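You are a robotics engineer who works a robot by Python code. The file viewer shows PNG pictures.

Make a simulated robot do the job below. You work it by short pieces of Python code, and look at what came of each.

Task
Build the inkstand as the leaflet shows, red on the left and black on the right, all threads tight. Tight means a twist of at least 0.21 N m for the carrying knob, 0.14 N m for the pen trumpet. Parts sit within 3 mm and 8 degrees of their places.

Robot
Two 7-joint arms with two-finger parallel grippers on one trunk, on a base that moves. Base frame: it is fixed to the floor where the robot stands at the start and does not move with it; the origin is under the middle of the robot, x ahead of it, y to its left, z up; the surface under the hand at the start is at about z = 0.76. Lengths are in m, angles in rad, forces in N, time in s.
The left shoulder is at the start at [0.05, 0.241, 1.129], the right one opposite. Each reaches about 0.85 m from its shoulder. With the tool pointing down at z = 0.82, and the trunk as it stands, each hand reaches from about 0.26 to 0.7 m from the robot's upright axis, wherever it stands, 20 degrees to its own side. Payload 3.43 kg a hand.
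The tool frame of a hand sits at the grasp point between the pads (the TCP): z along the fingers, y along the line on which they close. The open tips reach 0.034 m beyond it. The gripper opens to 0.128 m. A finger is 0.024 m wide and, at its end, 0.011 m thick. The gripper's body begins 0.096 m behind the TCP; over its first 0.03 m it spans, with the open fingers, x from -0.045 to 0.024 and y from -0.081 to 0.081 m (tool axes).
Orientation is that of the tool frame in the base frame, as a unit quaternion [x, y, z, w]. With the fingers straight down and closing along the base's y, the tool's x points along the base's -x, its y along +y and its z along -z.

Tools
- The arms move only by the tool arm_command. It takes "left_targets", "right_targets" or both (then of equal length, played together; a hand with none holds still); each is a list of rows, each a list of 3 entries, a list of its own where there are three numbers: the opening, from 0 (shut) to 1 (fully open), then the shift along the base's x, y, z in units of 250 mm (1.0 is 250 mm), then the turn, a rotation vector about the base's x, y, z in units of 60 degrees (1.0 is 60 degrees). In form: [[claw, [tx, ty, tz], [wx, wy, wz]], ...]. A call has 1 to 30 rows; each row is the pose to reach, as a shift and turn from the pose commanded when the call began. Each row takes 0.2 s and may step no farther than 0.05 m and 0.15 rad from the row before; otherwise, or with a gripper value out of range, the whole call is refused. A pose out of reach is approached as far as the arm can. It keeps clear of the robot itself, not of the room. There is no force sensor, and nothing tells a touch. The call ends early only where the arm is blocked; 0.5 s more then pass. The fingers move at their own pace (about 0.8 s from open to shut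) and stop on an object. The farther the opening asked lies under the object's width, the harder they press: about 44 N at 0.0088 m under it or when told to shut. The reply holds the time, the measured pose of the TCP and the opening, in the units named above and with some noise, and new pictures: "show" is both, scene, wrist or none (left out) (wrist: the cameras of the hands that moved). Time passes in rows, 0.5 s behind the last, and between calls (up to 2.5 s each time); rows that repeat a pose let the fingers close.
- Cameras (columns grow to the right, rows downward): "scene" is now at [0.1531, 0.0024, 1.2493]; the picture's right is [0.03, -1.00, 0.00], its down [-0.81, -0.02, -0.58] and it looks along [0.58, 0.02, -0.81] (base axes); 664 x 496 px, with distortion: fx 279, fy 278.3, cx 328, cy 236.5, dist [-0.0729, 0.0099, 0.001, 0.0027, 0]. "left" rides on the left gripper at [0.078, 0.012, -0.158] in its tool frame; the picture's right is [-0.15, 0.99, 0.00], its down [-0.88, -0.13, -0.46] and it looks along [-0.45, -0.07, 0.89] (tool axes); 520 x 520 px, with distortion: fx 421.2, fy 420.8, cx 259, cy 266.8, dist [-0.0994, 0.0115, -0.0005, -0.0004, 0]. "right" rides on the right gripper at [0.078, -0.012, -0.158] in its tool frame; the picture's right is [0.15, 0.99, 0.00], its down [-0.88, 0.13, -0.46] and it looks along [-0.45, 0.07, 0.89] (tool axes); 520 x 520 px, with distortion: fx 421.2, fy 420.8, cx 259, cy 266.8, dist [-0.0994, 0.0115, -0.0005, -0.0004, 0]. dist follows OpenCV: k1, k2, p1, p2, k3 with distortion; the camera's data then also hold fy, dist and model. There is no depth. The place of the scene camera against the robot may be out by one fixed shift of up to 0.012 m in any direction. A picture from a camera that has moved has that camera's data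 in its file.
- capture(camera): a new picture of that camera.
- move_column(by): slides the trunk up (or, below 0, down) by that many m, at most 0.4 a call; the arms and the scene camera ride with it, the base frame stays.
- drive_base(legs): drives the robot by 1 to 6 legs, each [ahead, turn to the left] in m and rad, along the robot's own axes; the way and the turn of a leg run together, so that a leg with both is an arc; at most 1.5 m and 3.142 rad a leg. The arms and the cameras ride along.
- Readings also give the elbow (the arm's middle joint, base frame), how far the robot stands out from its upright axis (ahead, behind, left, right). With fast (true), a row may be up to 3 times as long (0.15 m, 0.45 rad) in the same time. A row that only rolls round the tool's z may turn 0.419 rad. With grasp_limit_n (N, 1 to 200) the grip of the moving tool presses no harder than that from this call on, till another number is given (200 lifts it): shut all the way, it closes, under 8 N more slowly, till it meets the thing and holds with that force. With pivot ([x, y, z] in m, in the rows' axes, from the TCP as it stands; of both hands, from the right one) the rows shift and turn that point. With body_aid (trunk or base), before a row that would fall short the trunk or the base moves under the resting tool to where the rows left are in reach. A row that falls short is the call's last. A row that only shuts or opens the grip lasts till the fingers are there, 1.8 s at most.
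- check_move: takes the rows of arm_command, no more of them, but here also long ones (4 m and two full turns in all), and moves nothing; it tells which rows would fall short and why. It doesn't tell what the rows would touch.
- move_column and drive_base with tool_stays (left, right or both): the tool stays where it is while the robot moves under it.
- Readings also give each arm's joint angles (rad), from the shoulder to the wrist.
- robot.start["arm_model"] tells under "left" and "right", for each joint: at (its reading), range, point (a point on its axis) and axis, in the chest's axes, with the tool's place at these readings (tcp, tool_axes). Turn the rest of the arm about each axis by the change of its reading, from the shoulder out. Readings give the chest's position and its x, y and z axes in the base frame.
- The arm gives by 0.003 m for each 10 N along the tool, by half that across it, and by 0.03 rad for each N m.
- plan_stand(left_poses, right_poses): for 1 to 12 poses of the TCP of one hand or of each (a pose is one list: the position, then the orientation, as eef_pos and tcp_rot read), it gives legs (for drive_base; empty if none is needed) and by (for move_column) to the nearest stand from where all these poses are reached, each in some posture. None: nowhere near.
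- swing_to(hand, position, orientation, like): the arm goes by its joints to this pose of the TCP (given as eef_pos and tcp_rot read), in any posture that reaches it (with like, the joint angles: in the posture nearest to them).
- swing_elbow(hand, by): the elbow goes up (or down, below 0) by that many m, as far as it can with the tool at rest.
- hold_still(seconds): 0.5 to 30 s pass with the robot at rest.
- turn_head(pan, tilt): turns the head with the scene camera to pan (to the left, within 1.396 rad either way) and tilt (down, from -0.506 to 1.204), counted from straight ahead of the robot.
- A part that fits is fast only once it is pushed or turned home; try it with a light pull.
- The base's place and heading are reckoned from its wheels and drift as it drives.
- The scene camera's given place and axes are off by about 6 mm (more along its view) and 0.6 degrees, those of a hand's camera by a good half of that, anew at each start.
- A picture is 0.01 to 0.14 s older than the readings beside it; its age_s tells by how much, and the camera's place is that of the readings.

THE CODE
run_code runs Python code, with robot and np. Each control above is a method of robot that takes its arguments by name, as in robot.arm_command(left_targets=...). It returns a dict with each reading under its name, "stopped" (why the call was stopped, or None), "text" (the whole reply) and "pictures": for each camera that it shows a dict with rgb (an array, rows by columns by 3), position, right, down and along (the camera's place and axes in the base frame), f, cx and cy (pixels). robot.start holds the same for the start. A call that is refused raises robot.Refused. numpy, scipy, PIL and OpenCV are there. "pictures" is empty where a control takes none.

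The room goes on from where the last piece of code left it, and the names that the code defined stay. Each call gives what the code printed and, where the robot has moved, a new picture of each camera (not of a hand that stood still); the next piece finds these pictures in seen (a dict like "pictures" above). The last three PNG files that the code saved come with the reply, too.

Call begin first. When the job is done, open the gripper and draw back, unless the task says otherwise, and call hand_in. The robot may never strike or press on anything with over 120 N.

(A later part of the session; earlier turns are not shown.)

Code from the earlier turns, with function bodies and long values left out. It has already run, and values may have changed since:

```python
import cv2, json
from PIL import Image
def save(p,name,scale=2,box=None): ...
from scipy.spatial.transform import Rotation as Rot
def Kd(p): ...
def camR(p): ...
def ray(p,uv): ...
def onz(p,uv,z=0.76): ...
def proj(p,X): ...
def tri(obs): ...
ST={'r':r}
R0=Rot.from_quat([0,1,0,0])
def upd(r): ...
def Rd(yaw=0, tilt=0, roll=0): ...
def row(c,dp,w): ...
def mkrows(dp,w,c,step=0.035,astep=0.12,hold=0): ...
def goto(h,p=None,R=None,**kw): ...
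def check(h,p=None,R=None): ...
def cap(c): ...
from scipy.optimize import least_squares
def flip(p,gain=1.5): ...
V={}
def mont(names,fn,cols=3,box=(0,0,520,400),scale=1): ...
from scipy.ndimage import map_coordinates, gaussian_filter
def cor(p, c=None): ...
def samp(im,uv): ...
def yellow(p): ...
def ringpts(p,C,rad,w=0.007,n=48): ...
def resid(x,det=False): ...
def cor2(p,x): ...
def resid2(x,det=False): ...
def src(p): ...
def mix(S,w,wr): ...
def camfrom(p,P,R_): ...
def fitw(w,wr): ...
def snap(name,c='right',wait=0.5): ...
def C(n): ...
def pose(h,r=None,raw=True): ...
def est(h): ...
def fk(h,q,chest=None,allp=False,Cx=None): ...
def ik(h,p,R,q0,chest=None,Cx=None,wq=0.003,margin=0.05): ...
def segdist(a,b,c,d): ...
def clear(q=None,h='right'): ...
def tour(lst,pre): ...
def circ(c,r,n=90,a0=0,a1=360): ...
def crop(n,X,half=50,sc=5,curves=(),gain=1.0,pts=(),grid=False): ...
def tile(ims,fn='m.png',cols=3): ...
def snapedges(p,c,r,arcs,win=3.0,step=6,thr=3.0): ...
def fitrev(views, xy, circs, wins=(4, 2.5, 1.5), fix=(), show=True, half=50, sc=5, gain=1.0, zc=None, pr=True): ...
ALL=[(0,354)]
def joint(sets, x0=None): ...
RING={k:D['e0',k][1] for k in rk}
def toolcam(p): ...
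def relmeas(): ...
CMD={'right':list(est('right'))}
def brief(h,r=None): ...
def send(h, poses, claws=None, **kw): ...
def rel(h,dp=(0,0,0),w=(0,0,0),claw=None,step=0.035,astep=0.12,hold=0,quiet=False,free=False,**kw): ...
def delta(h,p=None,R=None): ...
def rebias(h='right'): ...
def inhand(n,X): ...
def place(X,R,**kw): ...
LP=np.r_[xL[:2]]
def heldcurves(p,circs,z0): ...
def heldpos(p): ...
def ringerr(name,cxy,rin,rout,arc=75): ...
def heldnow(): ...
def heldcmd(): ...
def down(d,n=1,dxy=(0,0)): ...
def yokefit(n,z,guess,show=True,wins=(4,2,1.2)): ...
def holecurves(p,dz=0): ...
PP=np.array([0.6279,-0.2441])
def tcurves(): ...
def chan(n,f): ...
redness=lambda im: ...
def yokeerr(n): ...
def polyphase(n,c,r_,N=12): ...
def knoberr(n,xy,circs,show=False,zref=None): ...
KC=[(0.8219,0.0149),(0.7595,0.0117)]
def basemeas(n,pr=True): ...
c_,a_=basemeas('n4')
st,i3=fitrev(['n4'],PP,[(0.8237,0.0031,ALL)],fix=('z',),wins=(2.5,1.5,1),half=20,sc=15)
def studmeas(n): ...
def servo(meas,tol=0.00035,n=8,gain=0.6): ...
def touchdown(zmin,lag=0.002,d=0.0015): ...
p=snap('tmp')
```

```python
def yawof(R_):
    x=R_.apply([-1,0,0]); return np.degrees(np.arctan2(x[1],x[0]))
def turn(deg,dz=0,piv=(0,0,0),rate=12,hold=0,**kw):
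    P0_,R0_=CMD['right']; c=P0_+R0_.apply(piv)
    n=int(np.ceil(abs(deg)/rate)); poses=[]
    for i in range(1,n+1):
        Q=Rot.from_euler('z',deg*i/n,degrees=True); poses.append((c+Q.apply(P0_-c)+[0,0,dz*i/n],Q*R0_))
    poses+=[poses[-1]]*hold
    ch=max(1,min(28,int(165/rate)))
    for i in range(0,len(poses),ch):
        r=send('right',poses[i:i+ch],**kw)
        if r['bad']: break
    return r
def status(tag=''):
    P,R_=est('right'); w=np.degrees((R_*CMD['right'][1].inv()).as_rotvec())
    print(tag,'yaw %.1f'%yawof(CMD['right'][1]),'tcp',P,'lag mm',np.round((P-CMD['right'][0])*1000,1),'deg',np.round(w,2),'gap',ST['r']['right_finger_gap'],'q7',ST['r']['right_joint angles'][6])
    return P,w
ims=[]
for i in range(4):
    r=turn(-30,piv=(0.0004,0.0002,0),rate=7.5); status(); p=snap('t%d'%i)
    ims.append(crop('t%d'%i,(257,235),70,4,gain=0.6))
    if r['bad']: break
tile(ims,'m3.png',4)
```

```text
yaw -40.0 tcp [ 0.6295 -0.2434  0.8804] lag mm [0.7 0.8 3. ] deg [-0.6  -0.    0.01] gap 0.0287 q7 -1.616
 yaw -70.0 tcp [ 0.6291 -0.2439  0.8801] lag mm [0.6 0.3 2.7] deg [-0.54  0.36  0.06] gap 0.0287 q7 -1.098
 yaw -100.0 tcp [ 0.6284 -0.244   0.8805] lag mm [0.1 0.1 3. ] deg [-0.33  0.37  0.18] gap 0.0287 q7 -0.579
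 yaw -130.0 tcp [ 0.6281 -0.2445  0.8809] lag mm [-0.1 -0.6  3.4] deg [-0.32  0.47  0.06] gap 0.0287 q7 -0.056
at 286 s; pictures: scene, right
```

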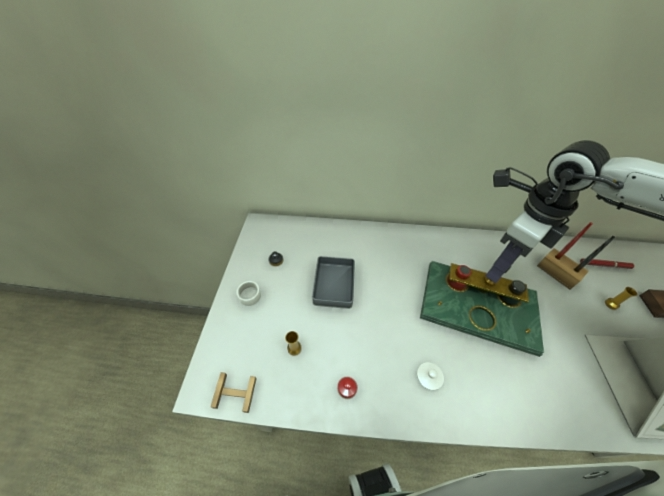

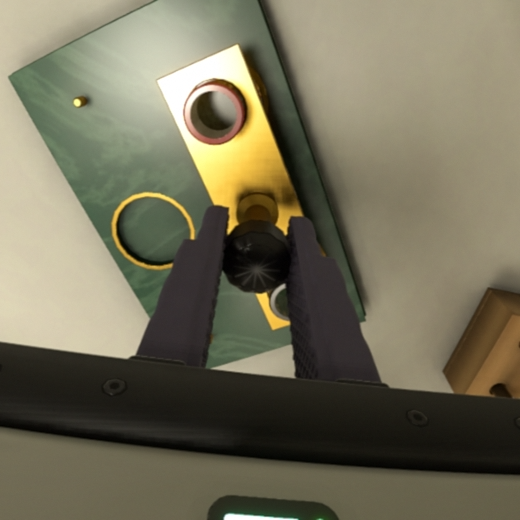

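```python
CNT=[0]
def tile(ims,fn=None,cols=3):
    ims=list(ims); cols=min(cols,len(ims)); CNT[0]+=1
    while len(ims)%cols: ims.append(ims[0]*0)
    Image.fromarray(np.vstack([np.hstack(ims[i:i+cols]) for i in range(0,len(ims),cols)])).save('t%03d.png'%CNT[0])
for i in range(4,9):
    r=turn(-30,piv=(0.0004,0.0002,0),rate=7.5); status(); p=snap('t%d'%i)
    ims.append(crop('t%d'%i,(257,235),70,4,gain=0.6))
    if r['bad']: break
tile(ims,cols=5)
```

```text
yaw -160.0 tcp [ 0.6289 -0.2437  0.88  ] lag mm [ 0.8 -0.1  2.5] deg [-0.01  0.04 -0.  ] gap 0.0286 q7 0.471
 yaw 170.0 tcp [ 0.6284 -0.2431  0.8788] lag mm [0.1 0.4 1.3] deg [ 0.21 -0.06 -0.12] gap 0.0286 q7 0.993
 yaw 140.0 tcp [ 0.6287 -0.2436  0.8788] lag mm [ 0.3 -0.2  1.4] deg [ 0.3  -0.11 -0.25] gap 0.0286 q7 1.517
 yaw 110.0 tcp [ 0.6282 -0.2437  0.8785] lag mm [-0.4 -0.4  1.1] deg [ 0.07 -0.17  0.19] gap 0.0286 q7 2.037
 yaw 80.0 tcp [ 0.6271 -0.2438  0.8786] lag mm [-1.7 -0.4  1.1] deg [-0.2  -0.06 -0.02] gap 0.0286 q7 2.566
at 294 s; pictures: scene, right
```

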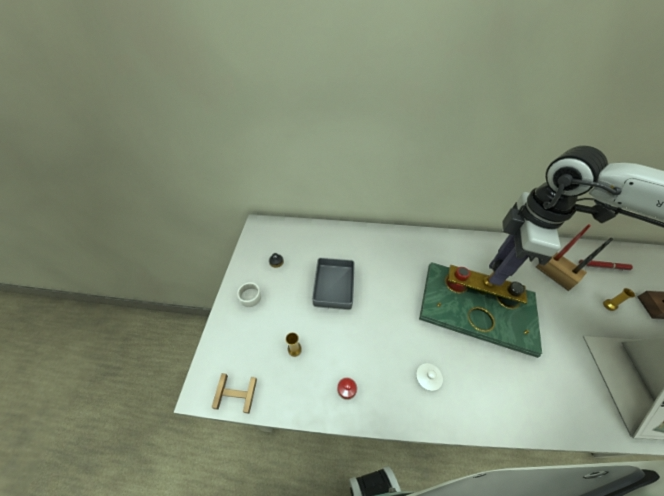

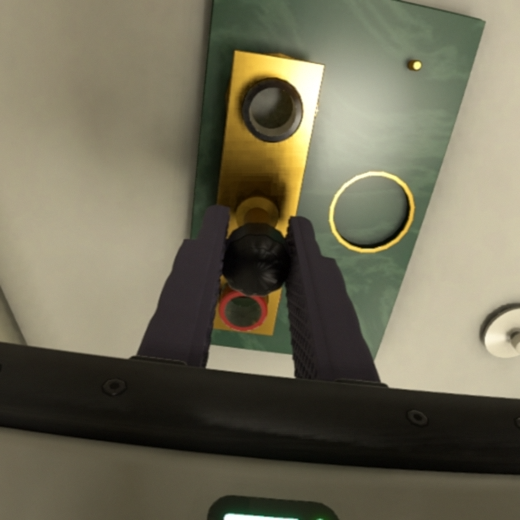

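```python
tile([cv2.resize(i,(400,400)) for i in ims],cols=4)
for i in range(3):
    rel('right',(0,0,0.0012),quiet=True); status('pull')
rel('right',(0,0,-0.003),quiet=True); status('back')
print(ST['r']['chest position'],ST['r']['trunk travel left (down, up)'])
```

```text
pull yaw 80.0 tcp [ 0.6273 -0.2437  0.8787] lag mm [-1.6 -0.3  0. ] deg [-0.18 -0.09 -0.02] gap 0.0286 q7 2.566
pull yaw 80.0 tcp [ 0.6272 -0.2437  0.8787] lag mm [-1.6 -0.4 -1.2] deg [-0.18 -0.07 -0.01] gap 0.0286 q7 2.567
pull yaw 80.0 tcp [ 0.6279 -0.2449  0.8784] lag mm [-1.  -1.5 -2.6] deg [-0.28 -0.06 -0.  ] gap 0.0286 q7 2.567
back yaw 80.0 tcp [ 0.6281 -0.2441  0.8794] lag mm [-0.7 -0.7  1.3] deg [-0.19 -0.13 -0.02] gap 0.0286 q7 2.569
[0.0801, 0.0002, 1.2052] [-0.376, 0.025]
at 296 s; pictures: scene, t002.png
```

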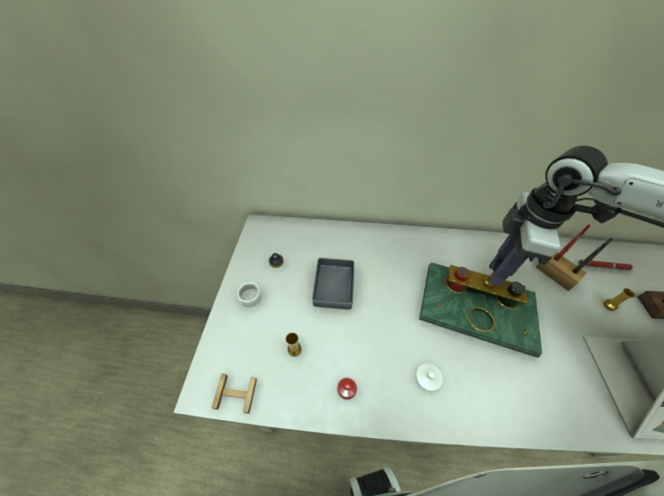

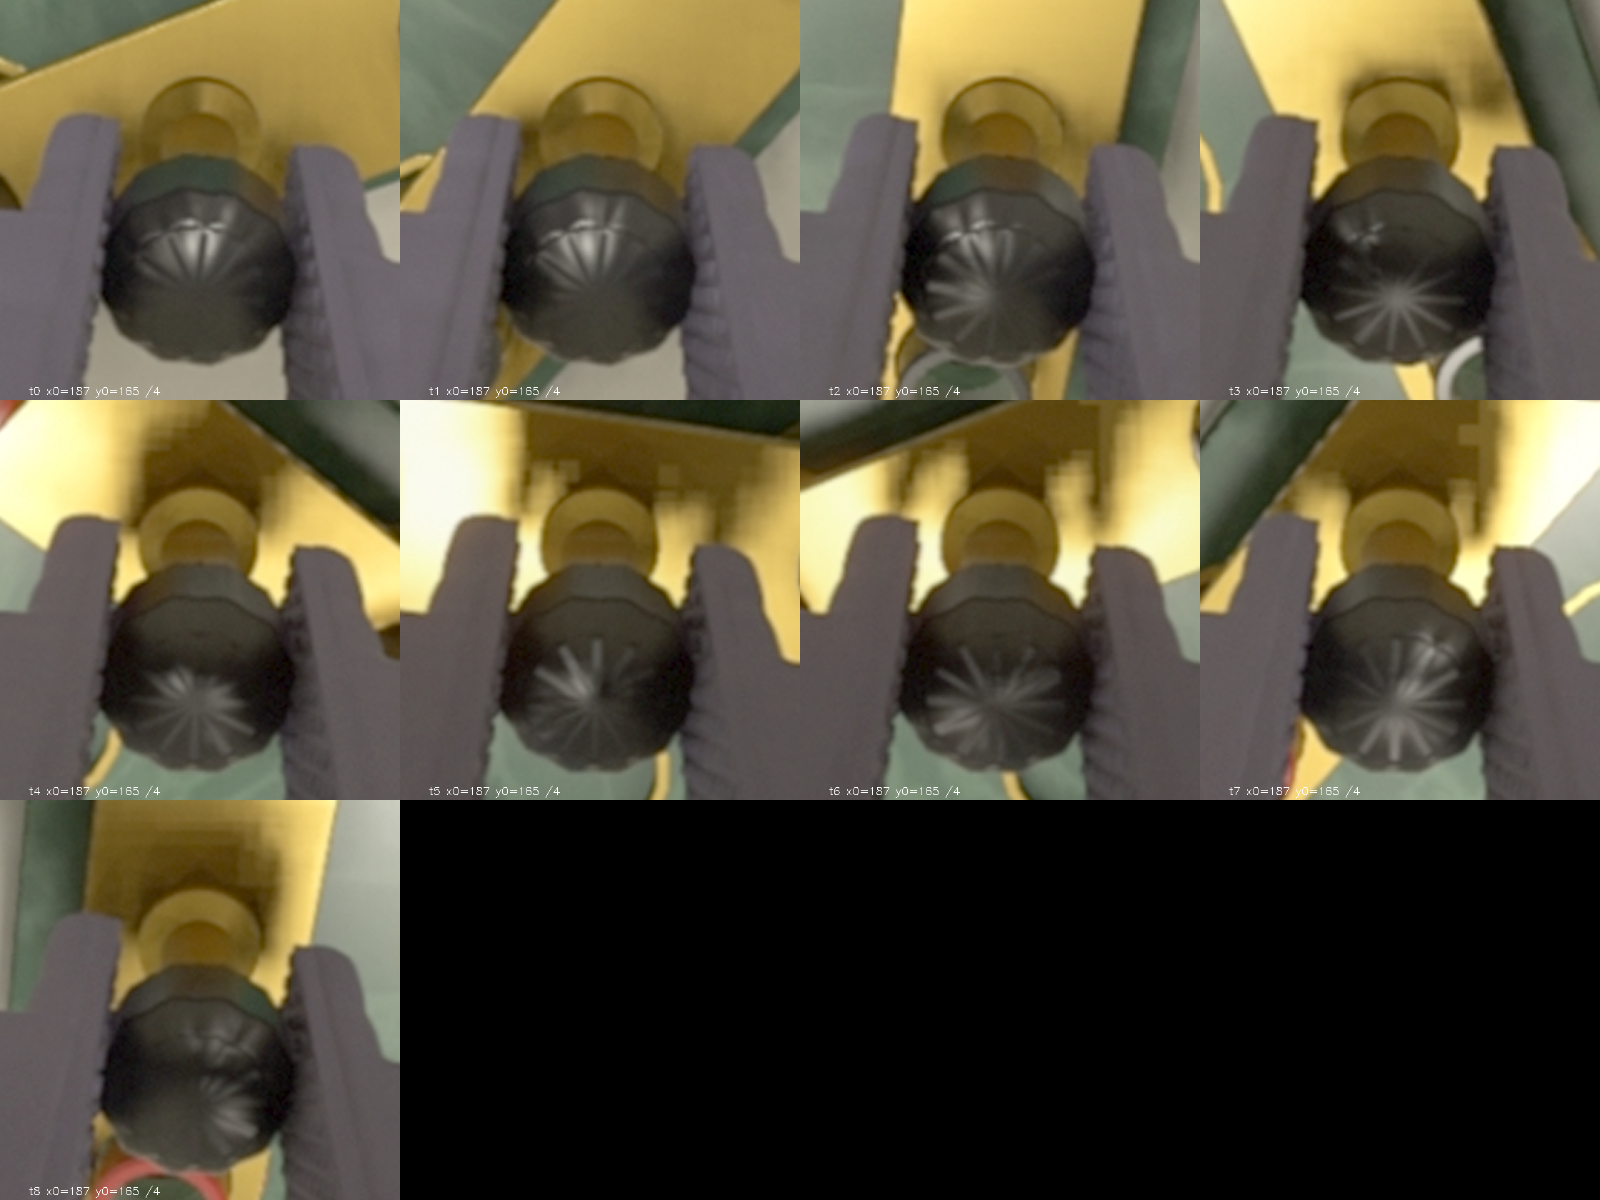

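```python
rel('right',(0,0,0.001),quiet=True)
rel('right',claw=0.36,hold=3)
def rectpts(x,n=40):
    cx,cy,th,a,b=x[:5]; u=np.array([np.cos(th),np.sin(th),0]);v=np.array([-np.sin(th),np.cos(th),0]); c=np.array([cx,cy,0.7805])
    t=np.linspace(-0.93,0.93,n)[:,None]
    X=np.vstack([c+a*u+t*b*v,c-a*u+t*b*v,c+b*v+t*a*u,c-b*v+t*a*u]); N=np.repeat(np.array([u,-u,v,-v]),n,0)
    return X,N
def greenish(im): return (im[...,1]-im[...,0])/(im.sum(-1)+30)
def rectfit(views,x0,free=3,wins=(5,2.5),pr=True):
    x=np.array(x0,float)
    for win in wins:
        E=[]
        for n in views:
            p=C(n); im=gaussian_filter(p['rgb'].astype(float),(0.6,0.6,0)); X,N=rectpts(x)
            uv=proj(p,X); nn=proj(p,X+N*1e-3)-uv; nn/=np.linalg.norm(nn,axis=1,keepdims=True)
            ss=np.arange(-win-3,win+3.01,0.25); G=uv[:,None]+ss[None,:,None]*nn[:,None]
            pr_=np.stack([samp(im[...,k],G) for k in range(3)],-1); Rr=pr_[...,0]
            g=Rr[:,4:]-Rr[:,:-4]; j=g.argmax(1); idx=[];pts=[]
            for k in range(len(X)):
                if uv[k].min()<10 or uv[k].max()>510 or np.dot(p['position']-X[k],N[k])>0.002: continue
                i_,o_=pr_[k,:4].mean(0),pr_[k,-4:].mean(0)
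                if greenish(i_)<0.035 or o_[0]<i_[0]+25 or o_[2]<0.6*o_[0] or o_[2]>o_[1] or not 4<j[k]<g.shape[1]-5: continue
                w=np.clip(g[k]-0.5*g[k,j[k]],0,None); idx.append(k); pts.append(uv[k]+nn[k]*(w*ss[2:-2]).sum()/w.sum())
            if idx: E.append((np.array(idx),onz(p,np.array(pts),0.7805)))
        def f(v):
            y=x.copy(); y[:free]=v; X,N=rectpts(y)
            return np.concatenate([((W-X[i])*N[i]).sum(1)*1000 for i,W in E]+[(v[:2]-x[:2])*30])
        s_=least_squares(f,x[:free],loss='cauchy',f_scale=0.3,x_scale=0.001); x[:free]=s_.x
    if pr: print('base c',x[:2],'ang %.2f'%np.degrees(x[2]),x[3:5] if free>3 else '','mad %.2f n %d'%(np.median(abs(s_.fun)),len(s_.fun)))
    return x
print(onz(C('i2'),[(98,13),(465,75),(92,235)],0.7805))
BX=rectfit(['e0','e1','e2','i0','i2','n4','t0','t1','t2','t3'],[0.590,-0.2375,np.radians(-10.4),0.076,0.126],free=5,wins=(8,4,2.5))
for n in ['e0','e1','i2','k8','n4']+['t%d'%i for i in range(9)]: print(n,end=' '); rectfit([n],BX)
```

```text
r t 297.4 [ 0.6304 -0.2433  0.8783] ypr 80.0 0.1 -0.2 err mm [ 1.5  0.1 -0.8] deg [ 0.04 -0.19 -0.03] gap 0.0466 q [1.141, 1.412, -1.379, 1.787, -1.689, 1.356, 2.567] 
[[ 0.4962 -0.3438  0.7805]
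 [ 0.5399 -0.1029  0.7805]
 [ 0.645  -0.3713  0.7805]]
base c [ 0.5927 -0.2375] ang -10.42 [0.0763 0.1236] mad 0.22 n 900
e0 base c [ 0.5927 -0.2377] ang -10.37  mad 0.14 n 113
e1 base c [ 0.5926 -0.2376] ang -10.37  mad 0.11 n 124
i2 base c [ 0.5922 -0.237 ] ang -10.43  mad 0.23 n 115
k8 base c [ 0.5934 -0.2377] ang -10.55  mad 0.13 n 59
n4 base c [ 0.5919 -0.2377] ang -10.26  mad 0.31 n 93
t0 base c [ 0.5929 -0.2366] ang -10.57  mad 0.16 n 83
t1 base c [ 0.5931 -0.2368] ang -10.36  mad 0.11 n 90
t2 base c [ 0.5929 -0.2376] ang -10.52  mad 0.07 n 70
t3 base c [ 0.5925 -0.2378] ang -10.51  mad 0.04 n 62
t4 base c [ 0.5921 -0.2379] ang -10.46  mad 0.03 n 52
t5 base c [ 0.5924 -0.2373] ang -10.46  mad 0.09 n 86
t6 base c [ 0.5928 -0.2373] ang -10.46  mad 0.15 n 78
t7 base c [ 0.5929 -0.2368] ang -10.61  mad 0.12 n 61
t8 base c [ 0.5919 -0.2371] ang -10.48  mad 0.10 n 81
at 297 s; pictures: scene, right
```

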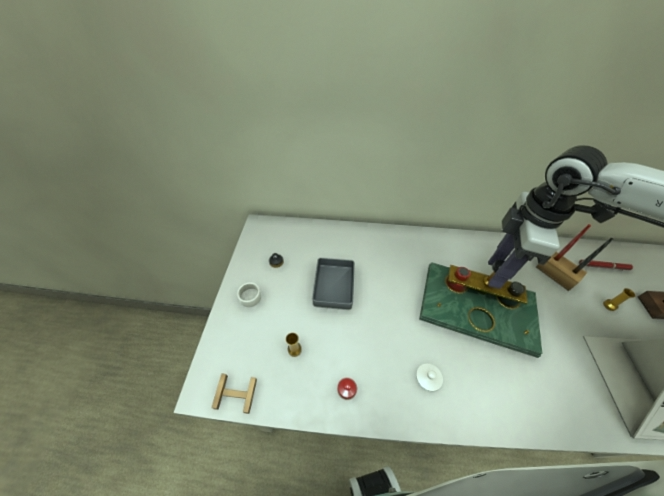

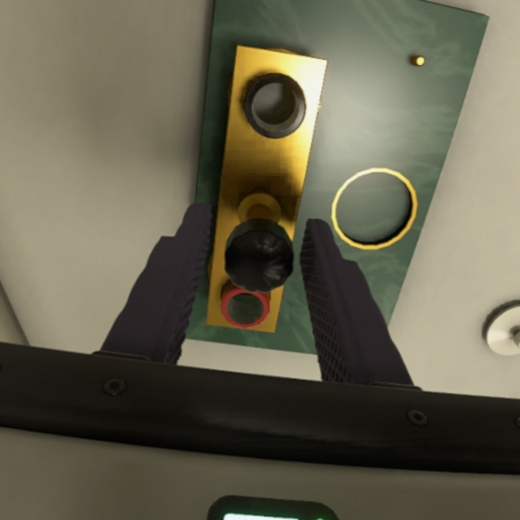

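```python
FL=[]
def logfree():
    P,R_=est('right'); FL.append((yawof(CMD['right'][1]),P-CMD['right'][0],(R_*CMD['right'][1].inv()).as_rotvec()))
goto('right',(PP[0],PP[1],0.879),quiet=True)
for i in range(10):
    r=turn(30,rate=15); logfree(); status()
    assert not r['bad']
def fixbias():
    d=np.mean([Rot.from_euler('z',-y,degrees=True).apply(w) for y,_,w in FL],0); dp=np.mean([e for _,e,_ in FL],0)
    print('tool-fixed tilt deg',np.degrees(d),'pos mm',dp*1000)
    y=yawof(CMD['right'][1])
    CMD['right']=[CMD['right'][0]+dp,Rot.from_rotvec(Rot.from_euler('z',y,degrees=True).apply(d))*CMD['right'][1]]; FL.clear()
fixbias()
goto('right',(PP[0],PP[1],0.879),Rd(20,0))
```

```text
yaw 110.0 tcp [ 0.6288 -0.2445  0.8788] lag mm [ 0.9 -0.4 -0.2] deg [ 0.18 -0.03 -0.06] gap 0.0466 q7 2.039
 yaw 140.0 tcp [ 0.6294 -0.244   0.8789] lag mm [ 1.5  0.1 -0.1] deg [0.27 0.01 0.05] gap 0.0466 q7 1.513
 yaw 170.0 tcp [ 0.6288 -0.2445  0.8793] lag mm [ 0.9 -0.4  0.3] deg [0.14 0.13 0.07] gap 0.0466 q7 0.988
 yaw -160.0 tcp [ 0.6293 -0.244   0.8794] lag mm [1.4 0.1 0.4] deg [0.05 0.13 0.28] gap 0.0466 q7 0.463
 yaw -130.0 tcp [ 0.629  -0.2442  0.8795] lag mm [ 1.1 -0.1  0.5] deg [-0.09  0.16  0.13] gap 0.0466 q7 -0.056
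 yaw -100.0 tcp [ 0.6295 -0.2436  0.8799] lag mm [1.6 0.5 0.9] deg [-0.28  0.43  0.04] gap 0.0466 q7 -0.579
 yaw -70.0 tcp [ 0.6289 -0.2441  0.8792] lag mm [ 1.  -0.   0.2] deg [-0.39  0.08  0.  ] gap 0.0466 q7 -1.098
 yaw -40.0 tcp [ 0.6286 -0.2445  0.879 ] lag mm [ 0.7 -0.4  0. ] deg [-0.47 -0.08  0.01] gap 0.0466 q7 -1.62
 yaw -10.0 tcp [ 0.6285 -0.2447  0.8792] lag mm [ 0.6 -0.6  0.2] deg [-0.18 -0.26  0.23] gap 0.0466 q7 -2.149
 yaw 20.0 tcp [ 0.6288 -0.2444  0.8795] lag mm [ 0.9 -0.3  0.5] deg [ 0.04 -0.38  0.12] gap 0.0466 q7 -2.674
tool-fixed tilt deg [-0.1667 -0.2471  0.0887] pos mm [ 1.0607 -0.1431  0.2612]
r t 306.6 [ 0.6275 -0.2452  0.8794] ypr 20.0 -0.2 -0.0 err mm [-0.4 -1.1  0.4] deg [-0.09  0.18 -0.02] gap 0.0466 q [1.072, 1.412, -1.307, 1.787, -1.696, 1.367, -2.674]
at 307 s; pictures: scene, right
```

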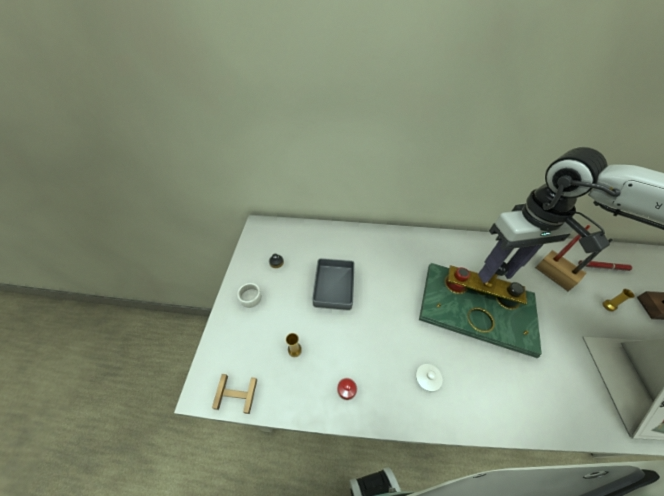

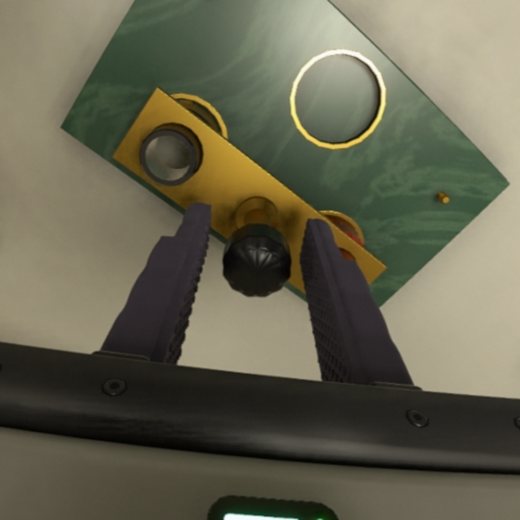

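```python
print(clear())
def headfit(n,dz=0.0):
    # knob head in the tool frame (tool turned to a nominal down pose), returns offset and flute phase
    p=V[n]; c=cor(camfrom(p,np.array([0,0,1.0]),R0))
    x_,_=fitrev([c],(0,0),[(1.0+dz,0.0149,[(-60,60),(120,240)])],fix=('z','r'),wins=(5,2.5,1.5),show=False,pr=False)
    uv,A=snapedges(c,(x_[0],x_[1],1.0+dz),0.0149,[(-66,66),(114,246)],win=2,step=2,thr=2)
    d=onz(c,uv,1.0+dz)[:,:2]-x_[:2]; a=np.arctan2(d[:,1],d[:,0]); rr=np.linalg.norm(d,axis=1)
    M=np.c_[np.ones(len(a)),np.cos(a),np.sin(a),np.cos(2*a),np.cos(12*a),np.sin(12*a)]
    k=np.linalg.lstsq(M,rr,rcond=None)[0]
    return x_[:2]*1000,round(np.degrees(np.arctan2(k[5],k[4]))/12%30,1),round(np.hypot(k[4],k[5])*1000,2),round(k[0]*1000,2)
for n in ['n3','n4']+['t%d'%i for i in range(9)]: print(n,headfit(n))
servo(lambda n:knoberr(n,PP,[(0.8789,0.0149,ALL)])[:2],tol=0.0005)
print(headfit('tmp'))
rel('right',claw=0.0,hold=2,grasp_limit_n=15)
def stroke(n,deg=30,dz=-0.00018,fit=headfit,pre='u',stop=True,rate=7.5):
    snap(pre); f0=fit(pre); b0=rectfit([pre],BX,pr=False); print('start',f0,'base %.2f'%np.degrees(b0[2]))
    for i in range(n):
        r=turn(-deg,dz=dz,rate=rate); snap(pre+str(i)); P,w=status(); f=fit(pre+str(i)); b=rectfit([pre+str(i)],b0,pr=False)
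        print('      hand',f,'base',b[:2],'%.2f'%np.degrees(b[2]))
        if r['bad'] or (stop and (w[2]>0.45 or abs(np.degrees(b[2]-b0[2]))>0.6)): print('halt'); return False
    return True
stroke(12,25,dz=-0.00017)
```

```text
([np.float64(0.172), np.float64(0.15), np.float64(0.249)], array([ 0.4139, -0.4448,  1.1798]))
n3 (array([-0.2609,  0.2056]), np.float64(14.7), np.float64(0.27), np.float64(15.03))
n4 (array([-0.0686,  0.1573]), np.float64(14.3), np.float64(0.08), np.float64(14.84))
t0 (array([-0.4857,  0.1448]), np.float64(16.8), np.float64(0.24), np.float64(15.03))
t1 (array([-0.5715,  0.5055]), np.float64(13.0), np.float64(0.15), np.float64(14.86))
t2 (array([-0.3773,  0.3239]), np.float64(13.5), np.float64(0.11), np.float64(14.85))
t3 (array([-0.2895,  0.4774]), np.float64(15.6), np.float64(0.12), np.float64(15.03))
t4 (array([0.6761, 0.3265]), np.float64(21.8), np.float64(0.25), np.float64(14.99))
t5 (array([0.7815, 0.1788]), np.float64(22.2), np.float64(0.3), np.float64(15.08))
t6 (array([0.7807, 0.2666]), np.float64(21.3), np.float64(0.28), np.float64(15.15))
t7 (array([0.8231, 0.3556]), np.float64(21.8), np.float64(0.28), np.float64(15.14))
t8 (array([0.7675, 0.3772]), np.float64(21.3), np.float64(0.18), np.float64(15.04))
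  held [ 0.6275 -0.2453  0.8789] target [ 0.6287 -0.2439] err mm [1.21 1.37]
  held [ 0.6288 -0.2435  0.8789] target [ 0.6294 -0.2436] err mm [ 0.57 -0.13]
  held [ 0.6288 -0.2435  0.8789] target [ 0.6294 -0.2436] err mm [ 0.61 -0.07]
  held [ 0.6297 -0.2431  0.8789] target [ 0.629  -0.2436] err mm [-0.75 -0.5 ]
  held [ 0.6282 -0.2439  0.8789] target [ 0.6287 -0.244 ] err mm [ 0.46 -0.12]
(array([ 0.3151, -0.1523]), np.float64(22.6), np.float64(0.26), np.float64(15.0))
r t 313.1 [ 0.6286 -0.2432  0.8791] ypr 20.0 -0.2 -0.0 err mm [-0.2  0.5  0.1] deg [-0.08  0.15 -0.04] gap 0.0284 q [1.072, 1.407, -1.306, 1.784, -1.696, 1.368, -2.672] 
start (array([0.3823, 0.4648]), np.float64(24.8), np.float64(0.19), np.float64(14.96)) base -10.40
 yaw -5.0 tcp [ 0.6289 -0.2437  0.879 ] lag mm [0.  0.  0.1] deg [-0.07  0.18 -0.34] gap 0.0284 q7 -2.234
      hand (array([0.4728, 0.1561]), np.float64(23.8), np.float64(0.22), np.float64(14.89)) base [ 0.5926 -0.2377] -10.34
 yaw -30.0 tcp [ 0.6286 -0.2438  0.8788] lag mm [-0.3 -0.1  0.2] deg [ 0.04  0.24 -0.1 ] gap 0.0284 q7 -1.803
      hand (array([0.1101, 0.1496]), np.float64(25.1), np.float64(0.13), np.float64(15.05)) base [ 0.5922 -0.237 ] -10.53
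 yaw -55.0 tcp [ 0.6283 -0.2437  0.8783] lag mm [-0.6 -0.  -0.2] deg [ 0.09  0.18 -0.06] gap 0.0284 q7 -1.368
      hand (array([0.2351, 0.4489]), np.float64(24.4), np.float64(0.19), np.float64(15.04)) base [ 0.5925 -0.2367] -10.45
 yaw -80.0 tcp [ 0.6281 -0.2436  0.8782] lag mm [-0.8  0.1 -0.1] deg [ 0.09  0.1  -0.08] gap 0.0284 q7 -0.93
      hand (array([0.1612, 0.8476]), np.float64(21.4), np.float64(0.04), np.float64(14.94)) base [ 0.5928 -0.2364] -10.37
 yaw -105.0 tcp [ 0.628  -0.2436  0.8781] lag mm [-0.9  0.1 -0.1] deg [ 0.15  0.02 -0.29] gap 0.0284 q7 -0.489
      hand (array([0.3322, 0.7973]), np.float64(13.9), np.float64(0.04), np.float64(14.96)) base [ 0.5933 -0.2366] -10.50
 yaw -130.0 tcp [ 0.6279 -0.2431  0.878 ] lag mm [-1.   0.6  0. ] deg [ 0.08 -0.03 -0.31] gap 0.0284 q7 -0.051
      hand (array([-0.109 ,  0.2248]), np.float64(23.1), np.float64(0.22), np.float64(15.08)) base [ 0.5931 -0.2362] -10.35
 yaw -155.0 tcp [ 0.628  -0.2444  0.8776] lag mm [-0.9 -0.7 -0.2] deg [ 0.01 -0.05 -0.4 ] gap 0.0284 q7 0.387
      hand (array([-0.0951,  0.2829]), np.float64(22.4), np.float64(0.25), np.float64(15.15)) base [ 0.5931 -0.2383] -10.49
 yaw 180.0 tcp [ 0.6278 -0.2442  0.8775] lag mm [-1.1 -0.5 -0.2] deg [ 0.   -0.09 -0.34] gap 0.0284 q7 0.822
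      hand (array([-0.1086,  0.2807]), np.float64(22.9), np.float64(0.29), np.float64(15.14)) base [ 0.5928 -0.2384] -10.51
 yaw 155.0 tcp [ 0.6274 -0.244   0.8771] lag mm [-1.5 -0.3 -0.3] deg [-0.03 -0.02 -0.06] gap 0.0284 q7 1.255
      hand (array([-0.1196,  0.2581]), np.float64(22.3), np.float64(0.28), np.float64(15.2)) base [ 0.593  -0.2371] -10.53
 yaw 130.0 tcp [ 0.6281 -0.2438  0.8775] lag mm [-0.8 -0.1  0.2] deg [-0.06 -0.08 -0.17] gap 0.0284 q7 1.693
      hand (array([-0.1087,  0.2862]), np.float64(22.6), np.float64(0.28), np.float64(15.17)) base [ 0.5932 -0.2372] -10.44
 yaw 105.0 tcp [ 0.6282 -0.2437  0.8776] lag mm [-0.7  0.   0.5] deg [-0.01 -0.09 -0.11] gap 0.0284 q7 2.128
      hand (array([-0.0698,  0.2225]), np.float64(23.4), np.float64(0.21), np.float64(15.07)) base [ 0.593  -0.2374] -10.57
 yaw 80.0 tcp [ 0.6281 -0.2442  0.8772] lag mm [-0.7 -0.5  0.2] deg [-0.14 -0.03 -0.21] gap 0.0284 q7 2.564
      hand (array([-0.0044,  0.2947]), np.float64(21.3), np.float64(0.24), np.float64(15.05)) base [ 0.5928 -0.239 ] -10.50
at 333 s; pictures: scene, right
```

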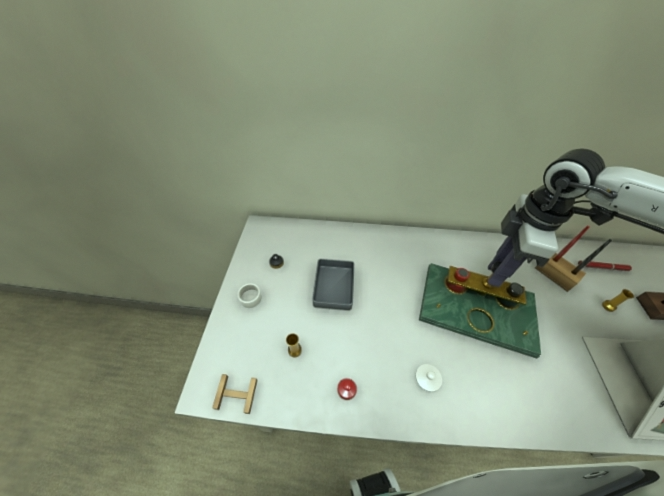

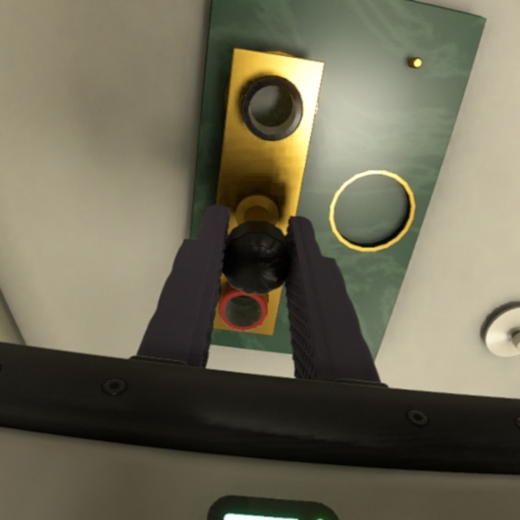

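```python
def regrip(back,openv,circs,xy,force,tol=0.0005):
    rel('right',claw=openv,hold=3,quiet=True)
    r=turn(back,rate=20); assert not r['bad']
    servo(lambda n:knoberr(n,xy,circs)[:2],tol=tol)
    rel('right',claw=0.0,hold=2,grasp_limit_n=force)
regrip(300,0.36,[(0.8772,0.0149,ALL)],PP,15)
stroke(12,25,dz=-0.00014,pre='v')
```

```text
held [ 0.629  -0.243   0.8772] target [ 0.6296 -0.2428] err mm [0.56 0.23]
  held [ 0.6284 -0.2435  0.8772] target [ 0.6286 -0.2435] err mm [0.22 0.03]
r t 341.7 [ 0.6291 -0.2441  0.8765] ypr 19.8 -0.0 -0.3 err mm [-0.2 -0.5 -0.5] deg [-0.25 -0.06 -0.18] gap 0.0288 q [0.93, 1.396, -1.157, 1.78, -1.724, 1.381, -2.672] 
start (array([0.7665, 0.5121]), np.float64(23.0), np.float64(0.16), np.float64(15.06)) base -10.53
 yaw -5.0 tcp [ 0.6289 -0.2448  0.8762] lag mm [-0.3 -1.2 -0.7] deg [-0.23  0.1  -0.1 ] gap 0.0288 q7 -2.236
      hand (array([0.861 , 0.3505]), np.float64(23.8), np.float64(0.21), np.float64(14.98)) base [ 0.5924 -0.2373] -10.35
 yaw -30.0 tcp [ 0.6289 -0.2447  0.8762] lag mm [-0.3 -1.2 -0.5] deg [-0.2   0.17 -0.27] gap 0.0288 q7 -1.798
      hand (array([0.8075, 0.4245]), np.float64(22.8), np.float64(0.14), np.float64(15.06)) base [ 0.5924 -0.2377] -10.48
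 yaw -55.0 tcp [ 0.6289 -0.2449  0.8759] lag mm [-0.3 -1.4 -0.6] deg [-0.16  0.34 -0.4 ] gap 0.0288 q7 -1.363
      hand (array([0.6893, 0.6086]), np.float64(23.8), np.float64(0.19), np.float64(15.09)) base [ 0.5927 -0.2375] -10.39
 yaw -80.0 tcp [ 0.6285 -0.245   0.8762] lag mm [-0.8 -1.5 -0.2] deg [-0.16  0.29 -0.34] gap 0.0288 q7 -0.929
      hand (array([0.8208, 0.3802]), np.float64(23.6), np.float64(0.09), np.float64(15.04)) base [ 0.5928 -0.2375] -10.35
 yaw -105.0 tcp [ 0.6282 -0.2451  0.876 ] lag mm [-1.  -1.5 -0.2] deg [-0.04  0.36 -0.36] gap 0.0288 q7 -0.494
      hand (array([0.6138, 0.8958]), np.float64(24.5), np.float64(0.12), np.float64(15.02)) base [ 0.5927 -0.2382] -10.52
 yaw -130.0 tcp [ 0.628  -0.2447  0.876 ] lag mm [-1.2 -1.1 -0.1] deg [-0.09  0.42 -0.28] gap 0.0288 q7 -0.056
      hand (array([0.519 , 0.1763]), np.float64(23.2), np.float64(0.22), np.float64(15.15)) base [ 0.5926 -0.2378] -10.40
 yaw -155.0 tcp [ 0.6279 -0.2444  0.8757] lag mm [-1.3 -0.9 -0.2] deg [-0.16  0.19 -0.44] gap 0.0288 q7 0.384
      hand (array([0.5586, 0.4892]), np.float64(24.5), np.float64(0.22), np.float64(15.14)) base [ 0.5932 -0.2385] -10.44
 yaw -180.0 tcp [ 0.6283 -0.2449  0.8759] lag mm [-1.  -1.4  0. ] deg [-0.11 -0.07 -0.28] gap 0.0288 q7 0.822
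      hand (array([0.7348, 0.6531]), np.float64(23.5), np.float64(0.23), np.float64(15.1)) base [ 0.5934 -0.2389] -10.45
 yaw 155.0 tcp [ 0.6287 -0.2447  0.8752] lag mm [-0.5 -1.1 -0.5] deg [-0.07 -0.06 -0.52] gap 0.0288 q7 1.262
      hand (array([0.3969, 0.3038]), np.float64(22.8), np.float64(0.3), np.float64(15.29)) base [ 0.594  -0.2386] -10.49
 yaw 130.0 tcp [ 0.6285 -0.2445  0.875 ] lag mm [-0.8 -0.9 -0.5] deg [-0.01  0.12 -0.21] gap 0.0288 q7 1.691
      hand (array([0.5748, 0.2194]), np.float64(24.6), np.float64(0.21), np.float64(15.16)) base [ 0.5936 -0.2377] -10.43
 yaw 105.0 tcp [ 0.6285 -0.2444  0.8748] lag mm [-0.8 -0.8 -0.6] deg [-0.07  0.11 -0.16] gap 0.0288 q7 2.126
      hand (array([0.8209, 0.345 ]), np.float64(23.3), np.float64(0.21), np.float64(15.1)) base [ 0.5935 -0.238 ] -10.50
 yaw 80.0 tcp [ 0.6287 -0.2444  0.8749] lag mm [-0.5 -0.8 -0.4] deg [ 0.07  0.12 -0.19] gap 0.0288 q7 2.56
      hand (array([0.6715, 0.5485]), np.float64(22.8), np.float64(0.11), np.float64(15.11)) base [ 0.5932 -0.2385] -10.38
at 362 s; pictures: scene
```

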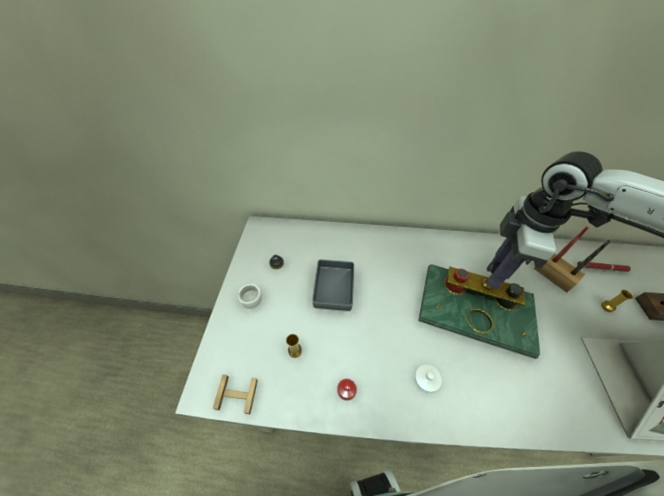

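```python
regrip(300,0.36,[(0.8754,0.0149,ALL)],PP,15); print(clear())
def stroke(n,deg=30,dz=-0.00018,fit=headfit,pre='u',lim=0.25,rate=5,blim=0.6):
    snap(pre); f0=fit(pre); b0=rectfit([pre],BX,pr=False); print('start',f0,'base %.2f'%np.degrees(b0[2]))
    for i in range(n):
        r=turn(-deg,dz=dz,rate=rate); snap(pre+str(i)); f=fit(pre+str(i)); b=rectfit([pre+str(i)],b0,pr=False)
        P,R_=est('right'); w=np.degrees((R_*CMD['right'][1].inv()).as_rotvec())
        print('yaw %.0f'%yawof(CMD['right'][1]),'z %.4f'%P[2],'lag',np.round((P-CMD['right'][0])*1000,1),'twist %.2f'%w[2],'gap',ST['r']['right_finger_gap'],'q7',ST['r']['right_joint angles'][6],'hand',np.round(f[0],1),*[float(a) for a in f[1:]],'base',b[:2],'%.2f'%np.degrees(b[2]))
        if r['bad'] or w[2]>lim or abs(np.degrees(b[2]-b0[2]))>blim: print('halt'); return False
    return True
stroke(30,10,dz=-0.000055,pre='w')
```

```text
held [ 0.6282 -0.2435  0.8754] target [ 0.6291 -0.2429] err mm [0.92 0.59]
  held [ 0.6289 -0.2436  0.8754] target [ 0.6287 -0.2433] err mm [-0.17  0.32]
r t 370.4 [ 0.6296 -0.2436  0.8743] ypr 19.8 -0.0 -0.1 err mm [-0.2 -0.4 -1. ] deg [-0.06  0.02 -0.22] gap 0.0283 q [1.028, 1.401, -1.264, 1.778, -1.707, 1.367, -2.67] 
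([np.float64(0.167), np.float64(0.146), np.float64(0.25)], array([ 0.414 , -0.4433,  1.1743]))
start (array([0.4077, 0.5108]), np.float64(23.8), np.float64(0.14), np.float64(15.12)) base -10.50
yaw 10 z 0.8740 lag [-0.4 -0.5 -1.2] twist -0.35 gap 0.0283 q7 -2.492 hand [0.5 0.4] 24.8 0.2 15.04 base [ 0.5919 -0.2385] -10.44
yaw 0 z 0.8743 lag [-0.1 -0.8 -0.8] twist -0.40 gap 0.0283 q7 -2.32 hand [0.5 0.3] 23.5 0.24 15.01 base [ 0.5921 -0.2378] -10.41
yaw -10 z 0.8745 lag [-0.7 -1.1 -0.6] twist -0.30 gap 0.0283 q7 -2.147 hand [0.5 0.4] 23.2 0.17 14.99 base [ 0.5917 -0.2381] -10.37
yaw -20 z 0.8743 lag [-0.9 -1.4 -0.7] twist -0.44 gap 0.0283 q7 -1.972 hand [0.5 0.4] 26.6 0.18 15.03 base [ 0.5915 -0.2381] -10.47
yaw -30 z 0.8746 lag [-0.8 -1.3 -0.4] twist -0.37 gap 0.0283 q7 -1.799 hand [0.4 0.4] 25.0 0.14 15.09 base [ 0.5921 -0.2374] -10.54
yaw -40 z 0.8746 lag [-0.3 -1.6 -0.4] twist -0.45 gap 0.0283 q7 -1.623 hand [0.3 0.3] 24.8 0.2 15.19 base [ 0.5927 -0.2368] -10.52
yaw -50 z 0.8744 lag [-0.2 -1.9 -0.5] twist -0.23 gap 0.0283 q7 -1.452 hand [0.4 0.5] 23.9 0.15 15.19 base [ 0.5933 -0.2373] -10.54
yaw -60 z 0.8743 lag [-0.7 -2.1 -0.6] twist -0.22 gap 0.0283 q7 -1.279 hand [0.4 0.5] 26.7 0.09 15.07 base [ 0.5927 -0.2374] -10.36
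yaw -70 z 0.8742 lag [-0.8 -2.5 -0.6] twist -0.19 gap 0.0283 q7 -1.105 hand [0.4 0.4] 24.0 0.18 15.03 base [ 0.593  -0.2377] -10.33
yaw -80 z 0.8743 lag [-2.  -2.2 -0.4] twist -0.22 gap 0.0283 q7 -0.93 hand [0.5 0.4] 23.8 0.05 15.08 base [ 0.5922 -0.2373] -10.41
yaw -90 z 0.8741 lag [-2.3 -2.4 -0.6] twist -0.24 gap 0.0283 q7 -0.754 hand [0.2 0.9] 21.2 0.13 15.0 base [ 0.5923 -0.2377] -10.42
yaw -100 z 0.8743 lag [-2.4 -2.  -0.3] twist -0.12 gap 0.0283 q7 -0.581 hand [0.3 0.8] 20.4 0.18 15.03 base [ 0.5923 -0.2375] -10.48
yaw -110 z 0.8745 lag [-1.9 -2.2 -0.1] twist -0.22 gap 0.0283 q7 -0.407 hand [0.4 0.7] 24.2 0.08 15.1 base [ 0.5928 -0.238 ] -10.49
yaw -120 z 0.8741 lag [-2.8 -1.5 -0.5] twist -0.02 gap 0.0283 q7 -0.232 hand [0.8 0.6] 21.6 0.12 15.12 base [ 0.5921 -0.2375] -10.47
yaw -130 z 0.8744 lag [-1.9 -1.9 -0. ] twist -0.45 gap 0.0283 q7 -0.054 hand [0.8 0.7] 23.7 0.2 15.13 base [ 0.5934 -0.2375] -10.37
yaw -140 z 0.8738 lag [-2.7 -1.6 -0.6] twist -0.46 gap 0.0283 q7 0.122 hand [0.8 0.7] 22.7 0.26 15.25 base [ 0.5927 -0.2375] -10.39
yaw -150 z 0.8736 lag [-2.6 -1.3 -0.7] twist 0.03 gap 0.0283 q7 0.291 hand [0.8 0.6] 23.9 0.21 15.26 base [ 0.5922 -0.238 ] -10.37
yaw -160 z 0.8736 lag [-2.3 -1.1 -0.7] twist -0.29 gap 0.0283 q7 0.468 hand [0.9 0.8] 23.7 0.2 15.18 base [ 0.5927 -0.2381] -10.43
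yaw -170 z 0.8735 lag [-2.5 -0.9 -0.7] twist -0.38 gap 0.0283 q7 0.646 hand [0.9 0.9] 23.4 0.22 15.18 base [ 0.5926 -0.238 ] -10.45
yaw -180 z 0.8736 lag [-2.1 -1.1 -0.5] twist -0.34 gap 0.0283 q7 0.817 hand [1.1 0.7] 23.4 0.21 15.23 base [ 0.5925 -0.2383] -10.55
yaw 170 z 0.8737 lag [-2.1 -0.8 -0.4] twist -0.32 gap 0.0283 q7 0.995 hand [1.  0.9] 24.6 0.25 15.25 base [ 0.5926 -0.2379] -10.53
yaw 160 z 0.8733 lag [-2.2 -0.7 -0.7] twist -0.39 gap 0.0283 q7 1.171 hand [0.9 0.9] 23.6 0.27 15.38 base [ 0.5928 -0.2379] -10.49
yaw 150 z 0.8733 lag [-2.  -0.8 -0.7] twist -0.26 gap 0.0283 q7 1.339 hand [1.1 0. ] 22.8 0.19 15.33 base [ 0.5927 -0.2379] -10.54
yaw 140 z 0.8732 lag [-2.  -1.  -0.8] twist -0.06 gap 0.0283 q7 1.51 hand [1.  0.2] 25.0 0.19 15.31 base [ 0.5926 -0.2382] -10.56
yaw 130 z 0.8731 lag [-1.7 -0.4 -0.8] twist -0.27 gap 0.0283 q7 1.688 hand [1.2 0.3] 23.8 0.26 15.26 base [ 0.5933 -0.2373] -10.50
yaw 120 z 0.8730 lag [-1.9 -1.1 -0.8] twist -0.23 gap 0.0283 q7 1.862 hand [1.2 0.3] 24.1 0.22 15.25 base [ 0.593  -0.2382] -10.59
yaw 110 z 0.8731 lag [-1.8 -0.3 -0.7] twist -0.01 gap 0.0283 q7 2.033 hand [1.2 0.2] 24.7 0.25 15.25 base [ 0.5929 -0.2376] -10.71
yaw 100 z 0.8731 lag [-1.6 -0.3 -0.6] twist -0.24 gap 0.0283 q7 2.213 hand [1.4 0.6] 24.7 0.16 15.19 base [ 0.5945 -0.2385] -11.46
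halt
at 405 s; pictures: scene, right
```

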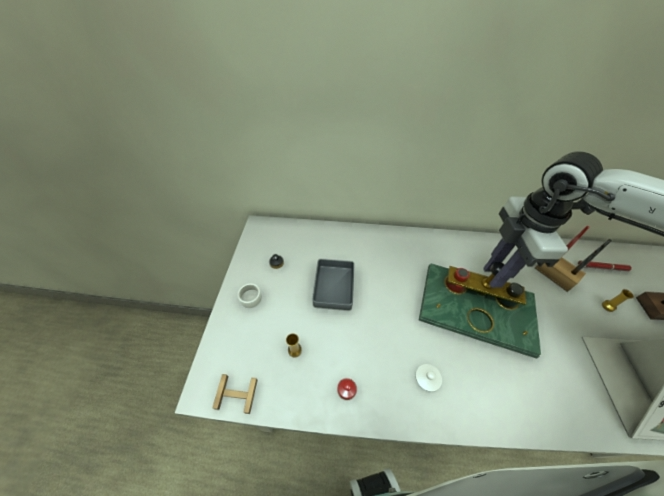

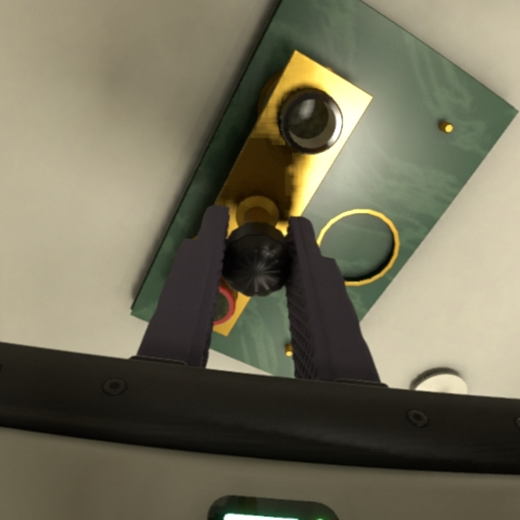

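```python
for n in ['w24','w25','w26','w27']:
    rectfit([n],BX); c,_=fitrev([n],RING['cup'],[(0.7812,0.0254,[(-90,90)]),(0.7812,0.0283,[(-90,90)])],fix=('z','r'),wins=(3,2.5,1.2),show=False)
tile([crop(n,(260,220),260,1,[rectpts(BX)[0],circ((0.553,-0.2304,0.7812),0.0283)]) for n in ['w25','w26','w27']])
tile([crop('w27',(260,200),260,3,[rectpts(BX)[0],circ((0.553,-0.2304,0.7812),0.0283)])[180:1380]])
```

```text
base c [ 0.5933 -0.2373] ang -10.50  mad 0.15 n 71
xy [ 0.5537 -0.2304] z,r [[0.7812, 0.0254], [0.7812, 0.0283]] mad px 0.18 n 38
base c [ 0.593  -0.2382] ang -10.59  mad 0.09 n 64
xy [ 0.5533 -0.2313] z,r [[0.7812, 0.0254], [0.7812, 0.0283]] mad px 0.24 n 52
base c [ 0.5929 -0.2376] ang -10.70  mad 0.15 n 57
xy [ 0.5531 -0.2306] z,r [[0.7812, 0.0254], [0.7812, 0.0283]] mad px 0.20 n 42
base c [ 0.593  -0.2378] ang -10.59  mad 0.16 n 78
xy [ 0.5532 -0.2305] z,r [[0.7812, 0.0254], [0.7812, 0.0283]] mad px 0.22 n 53
at 405 s; pictures: t003.png, t004.png
```

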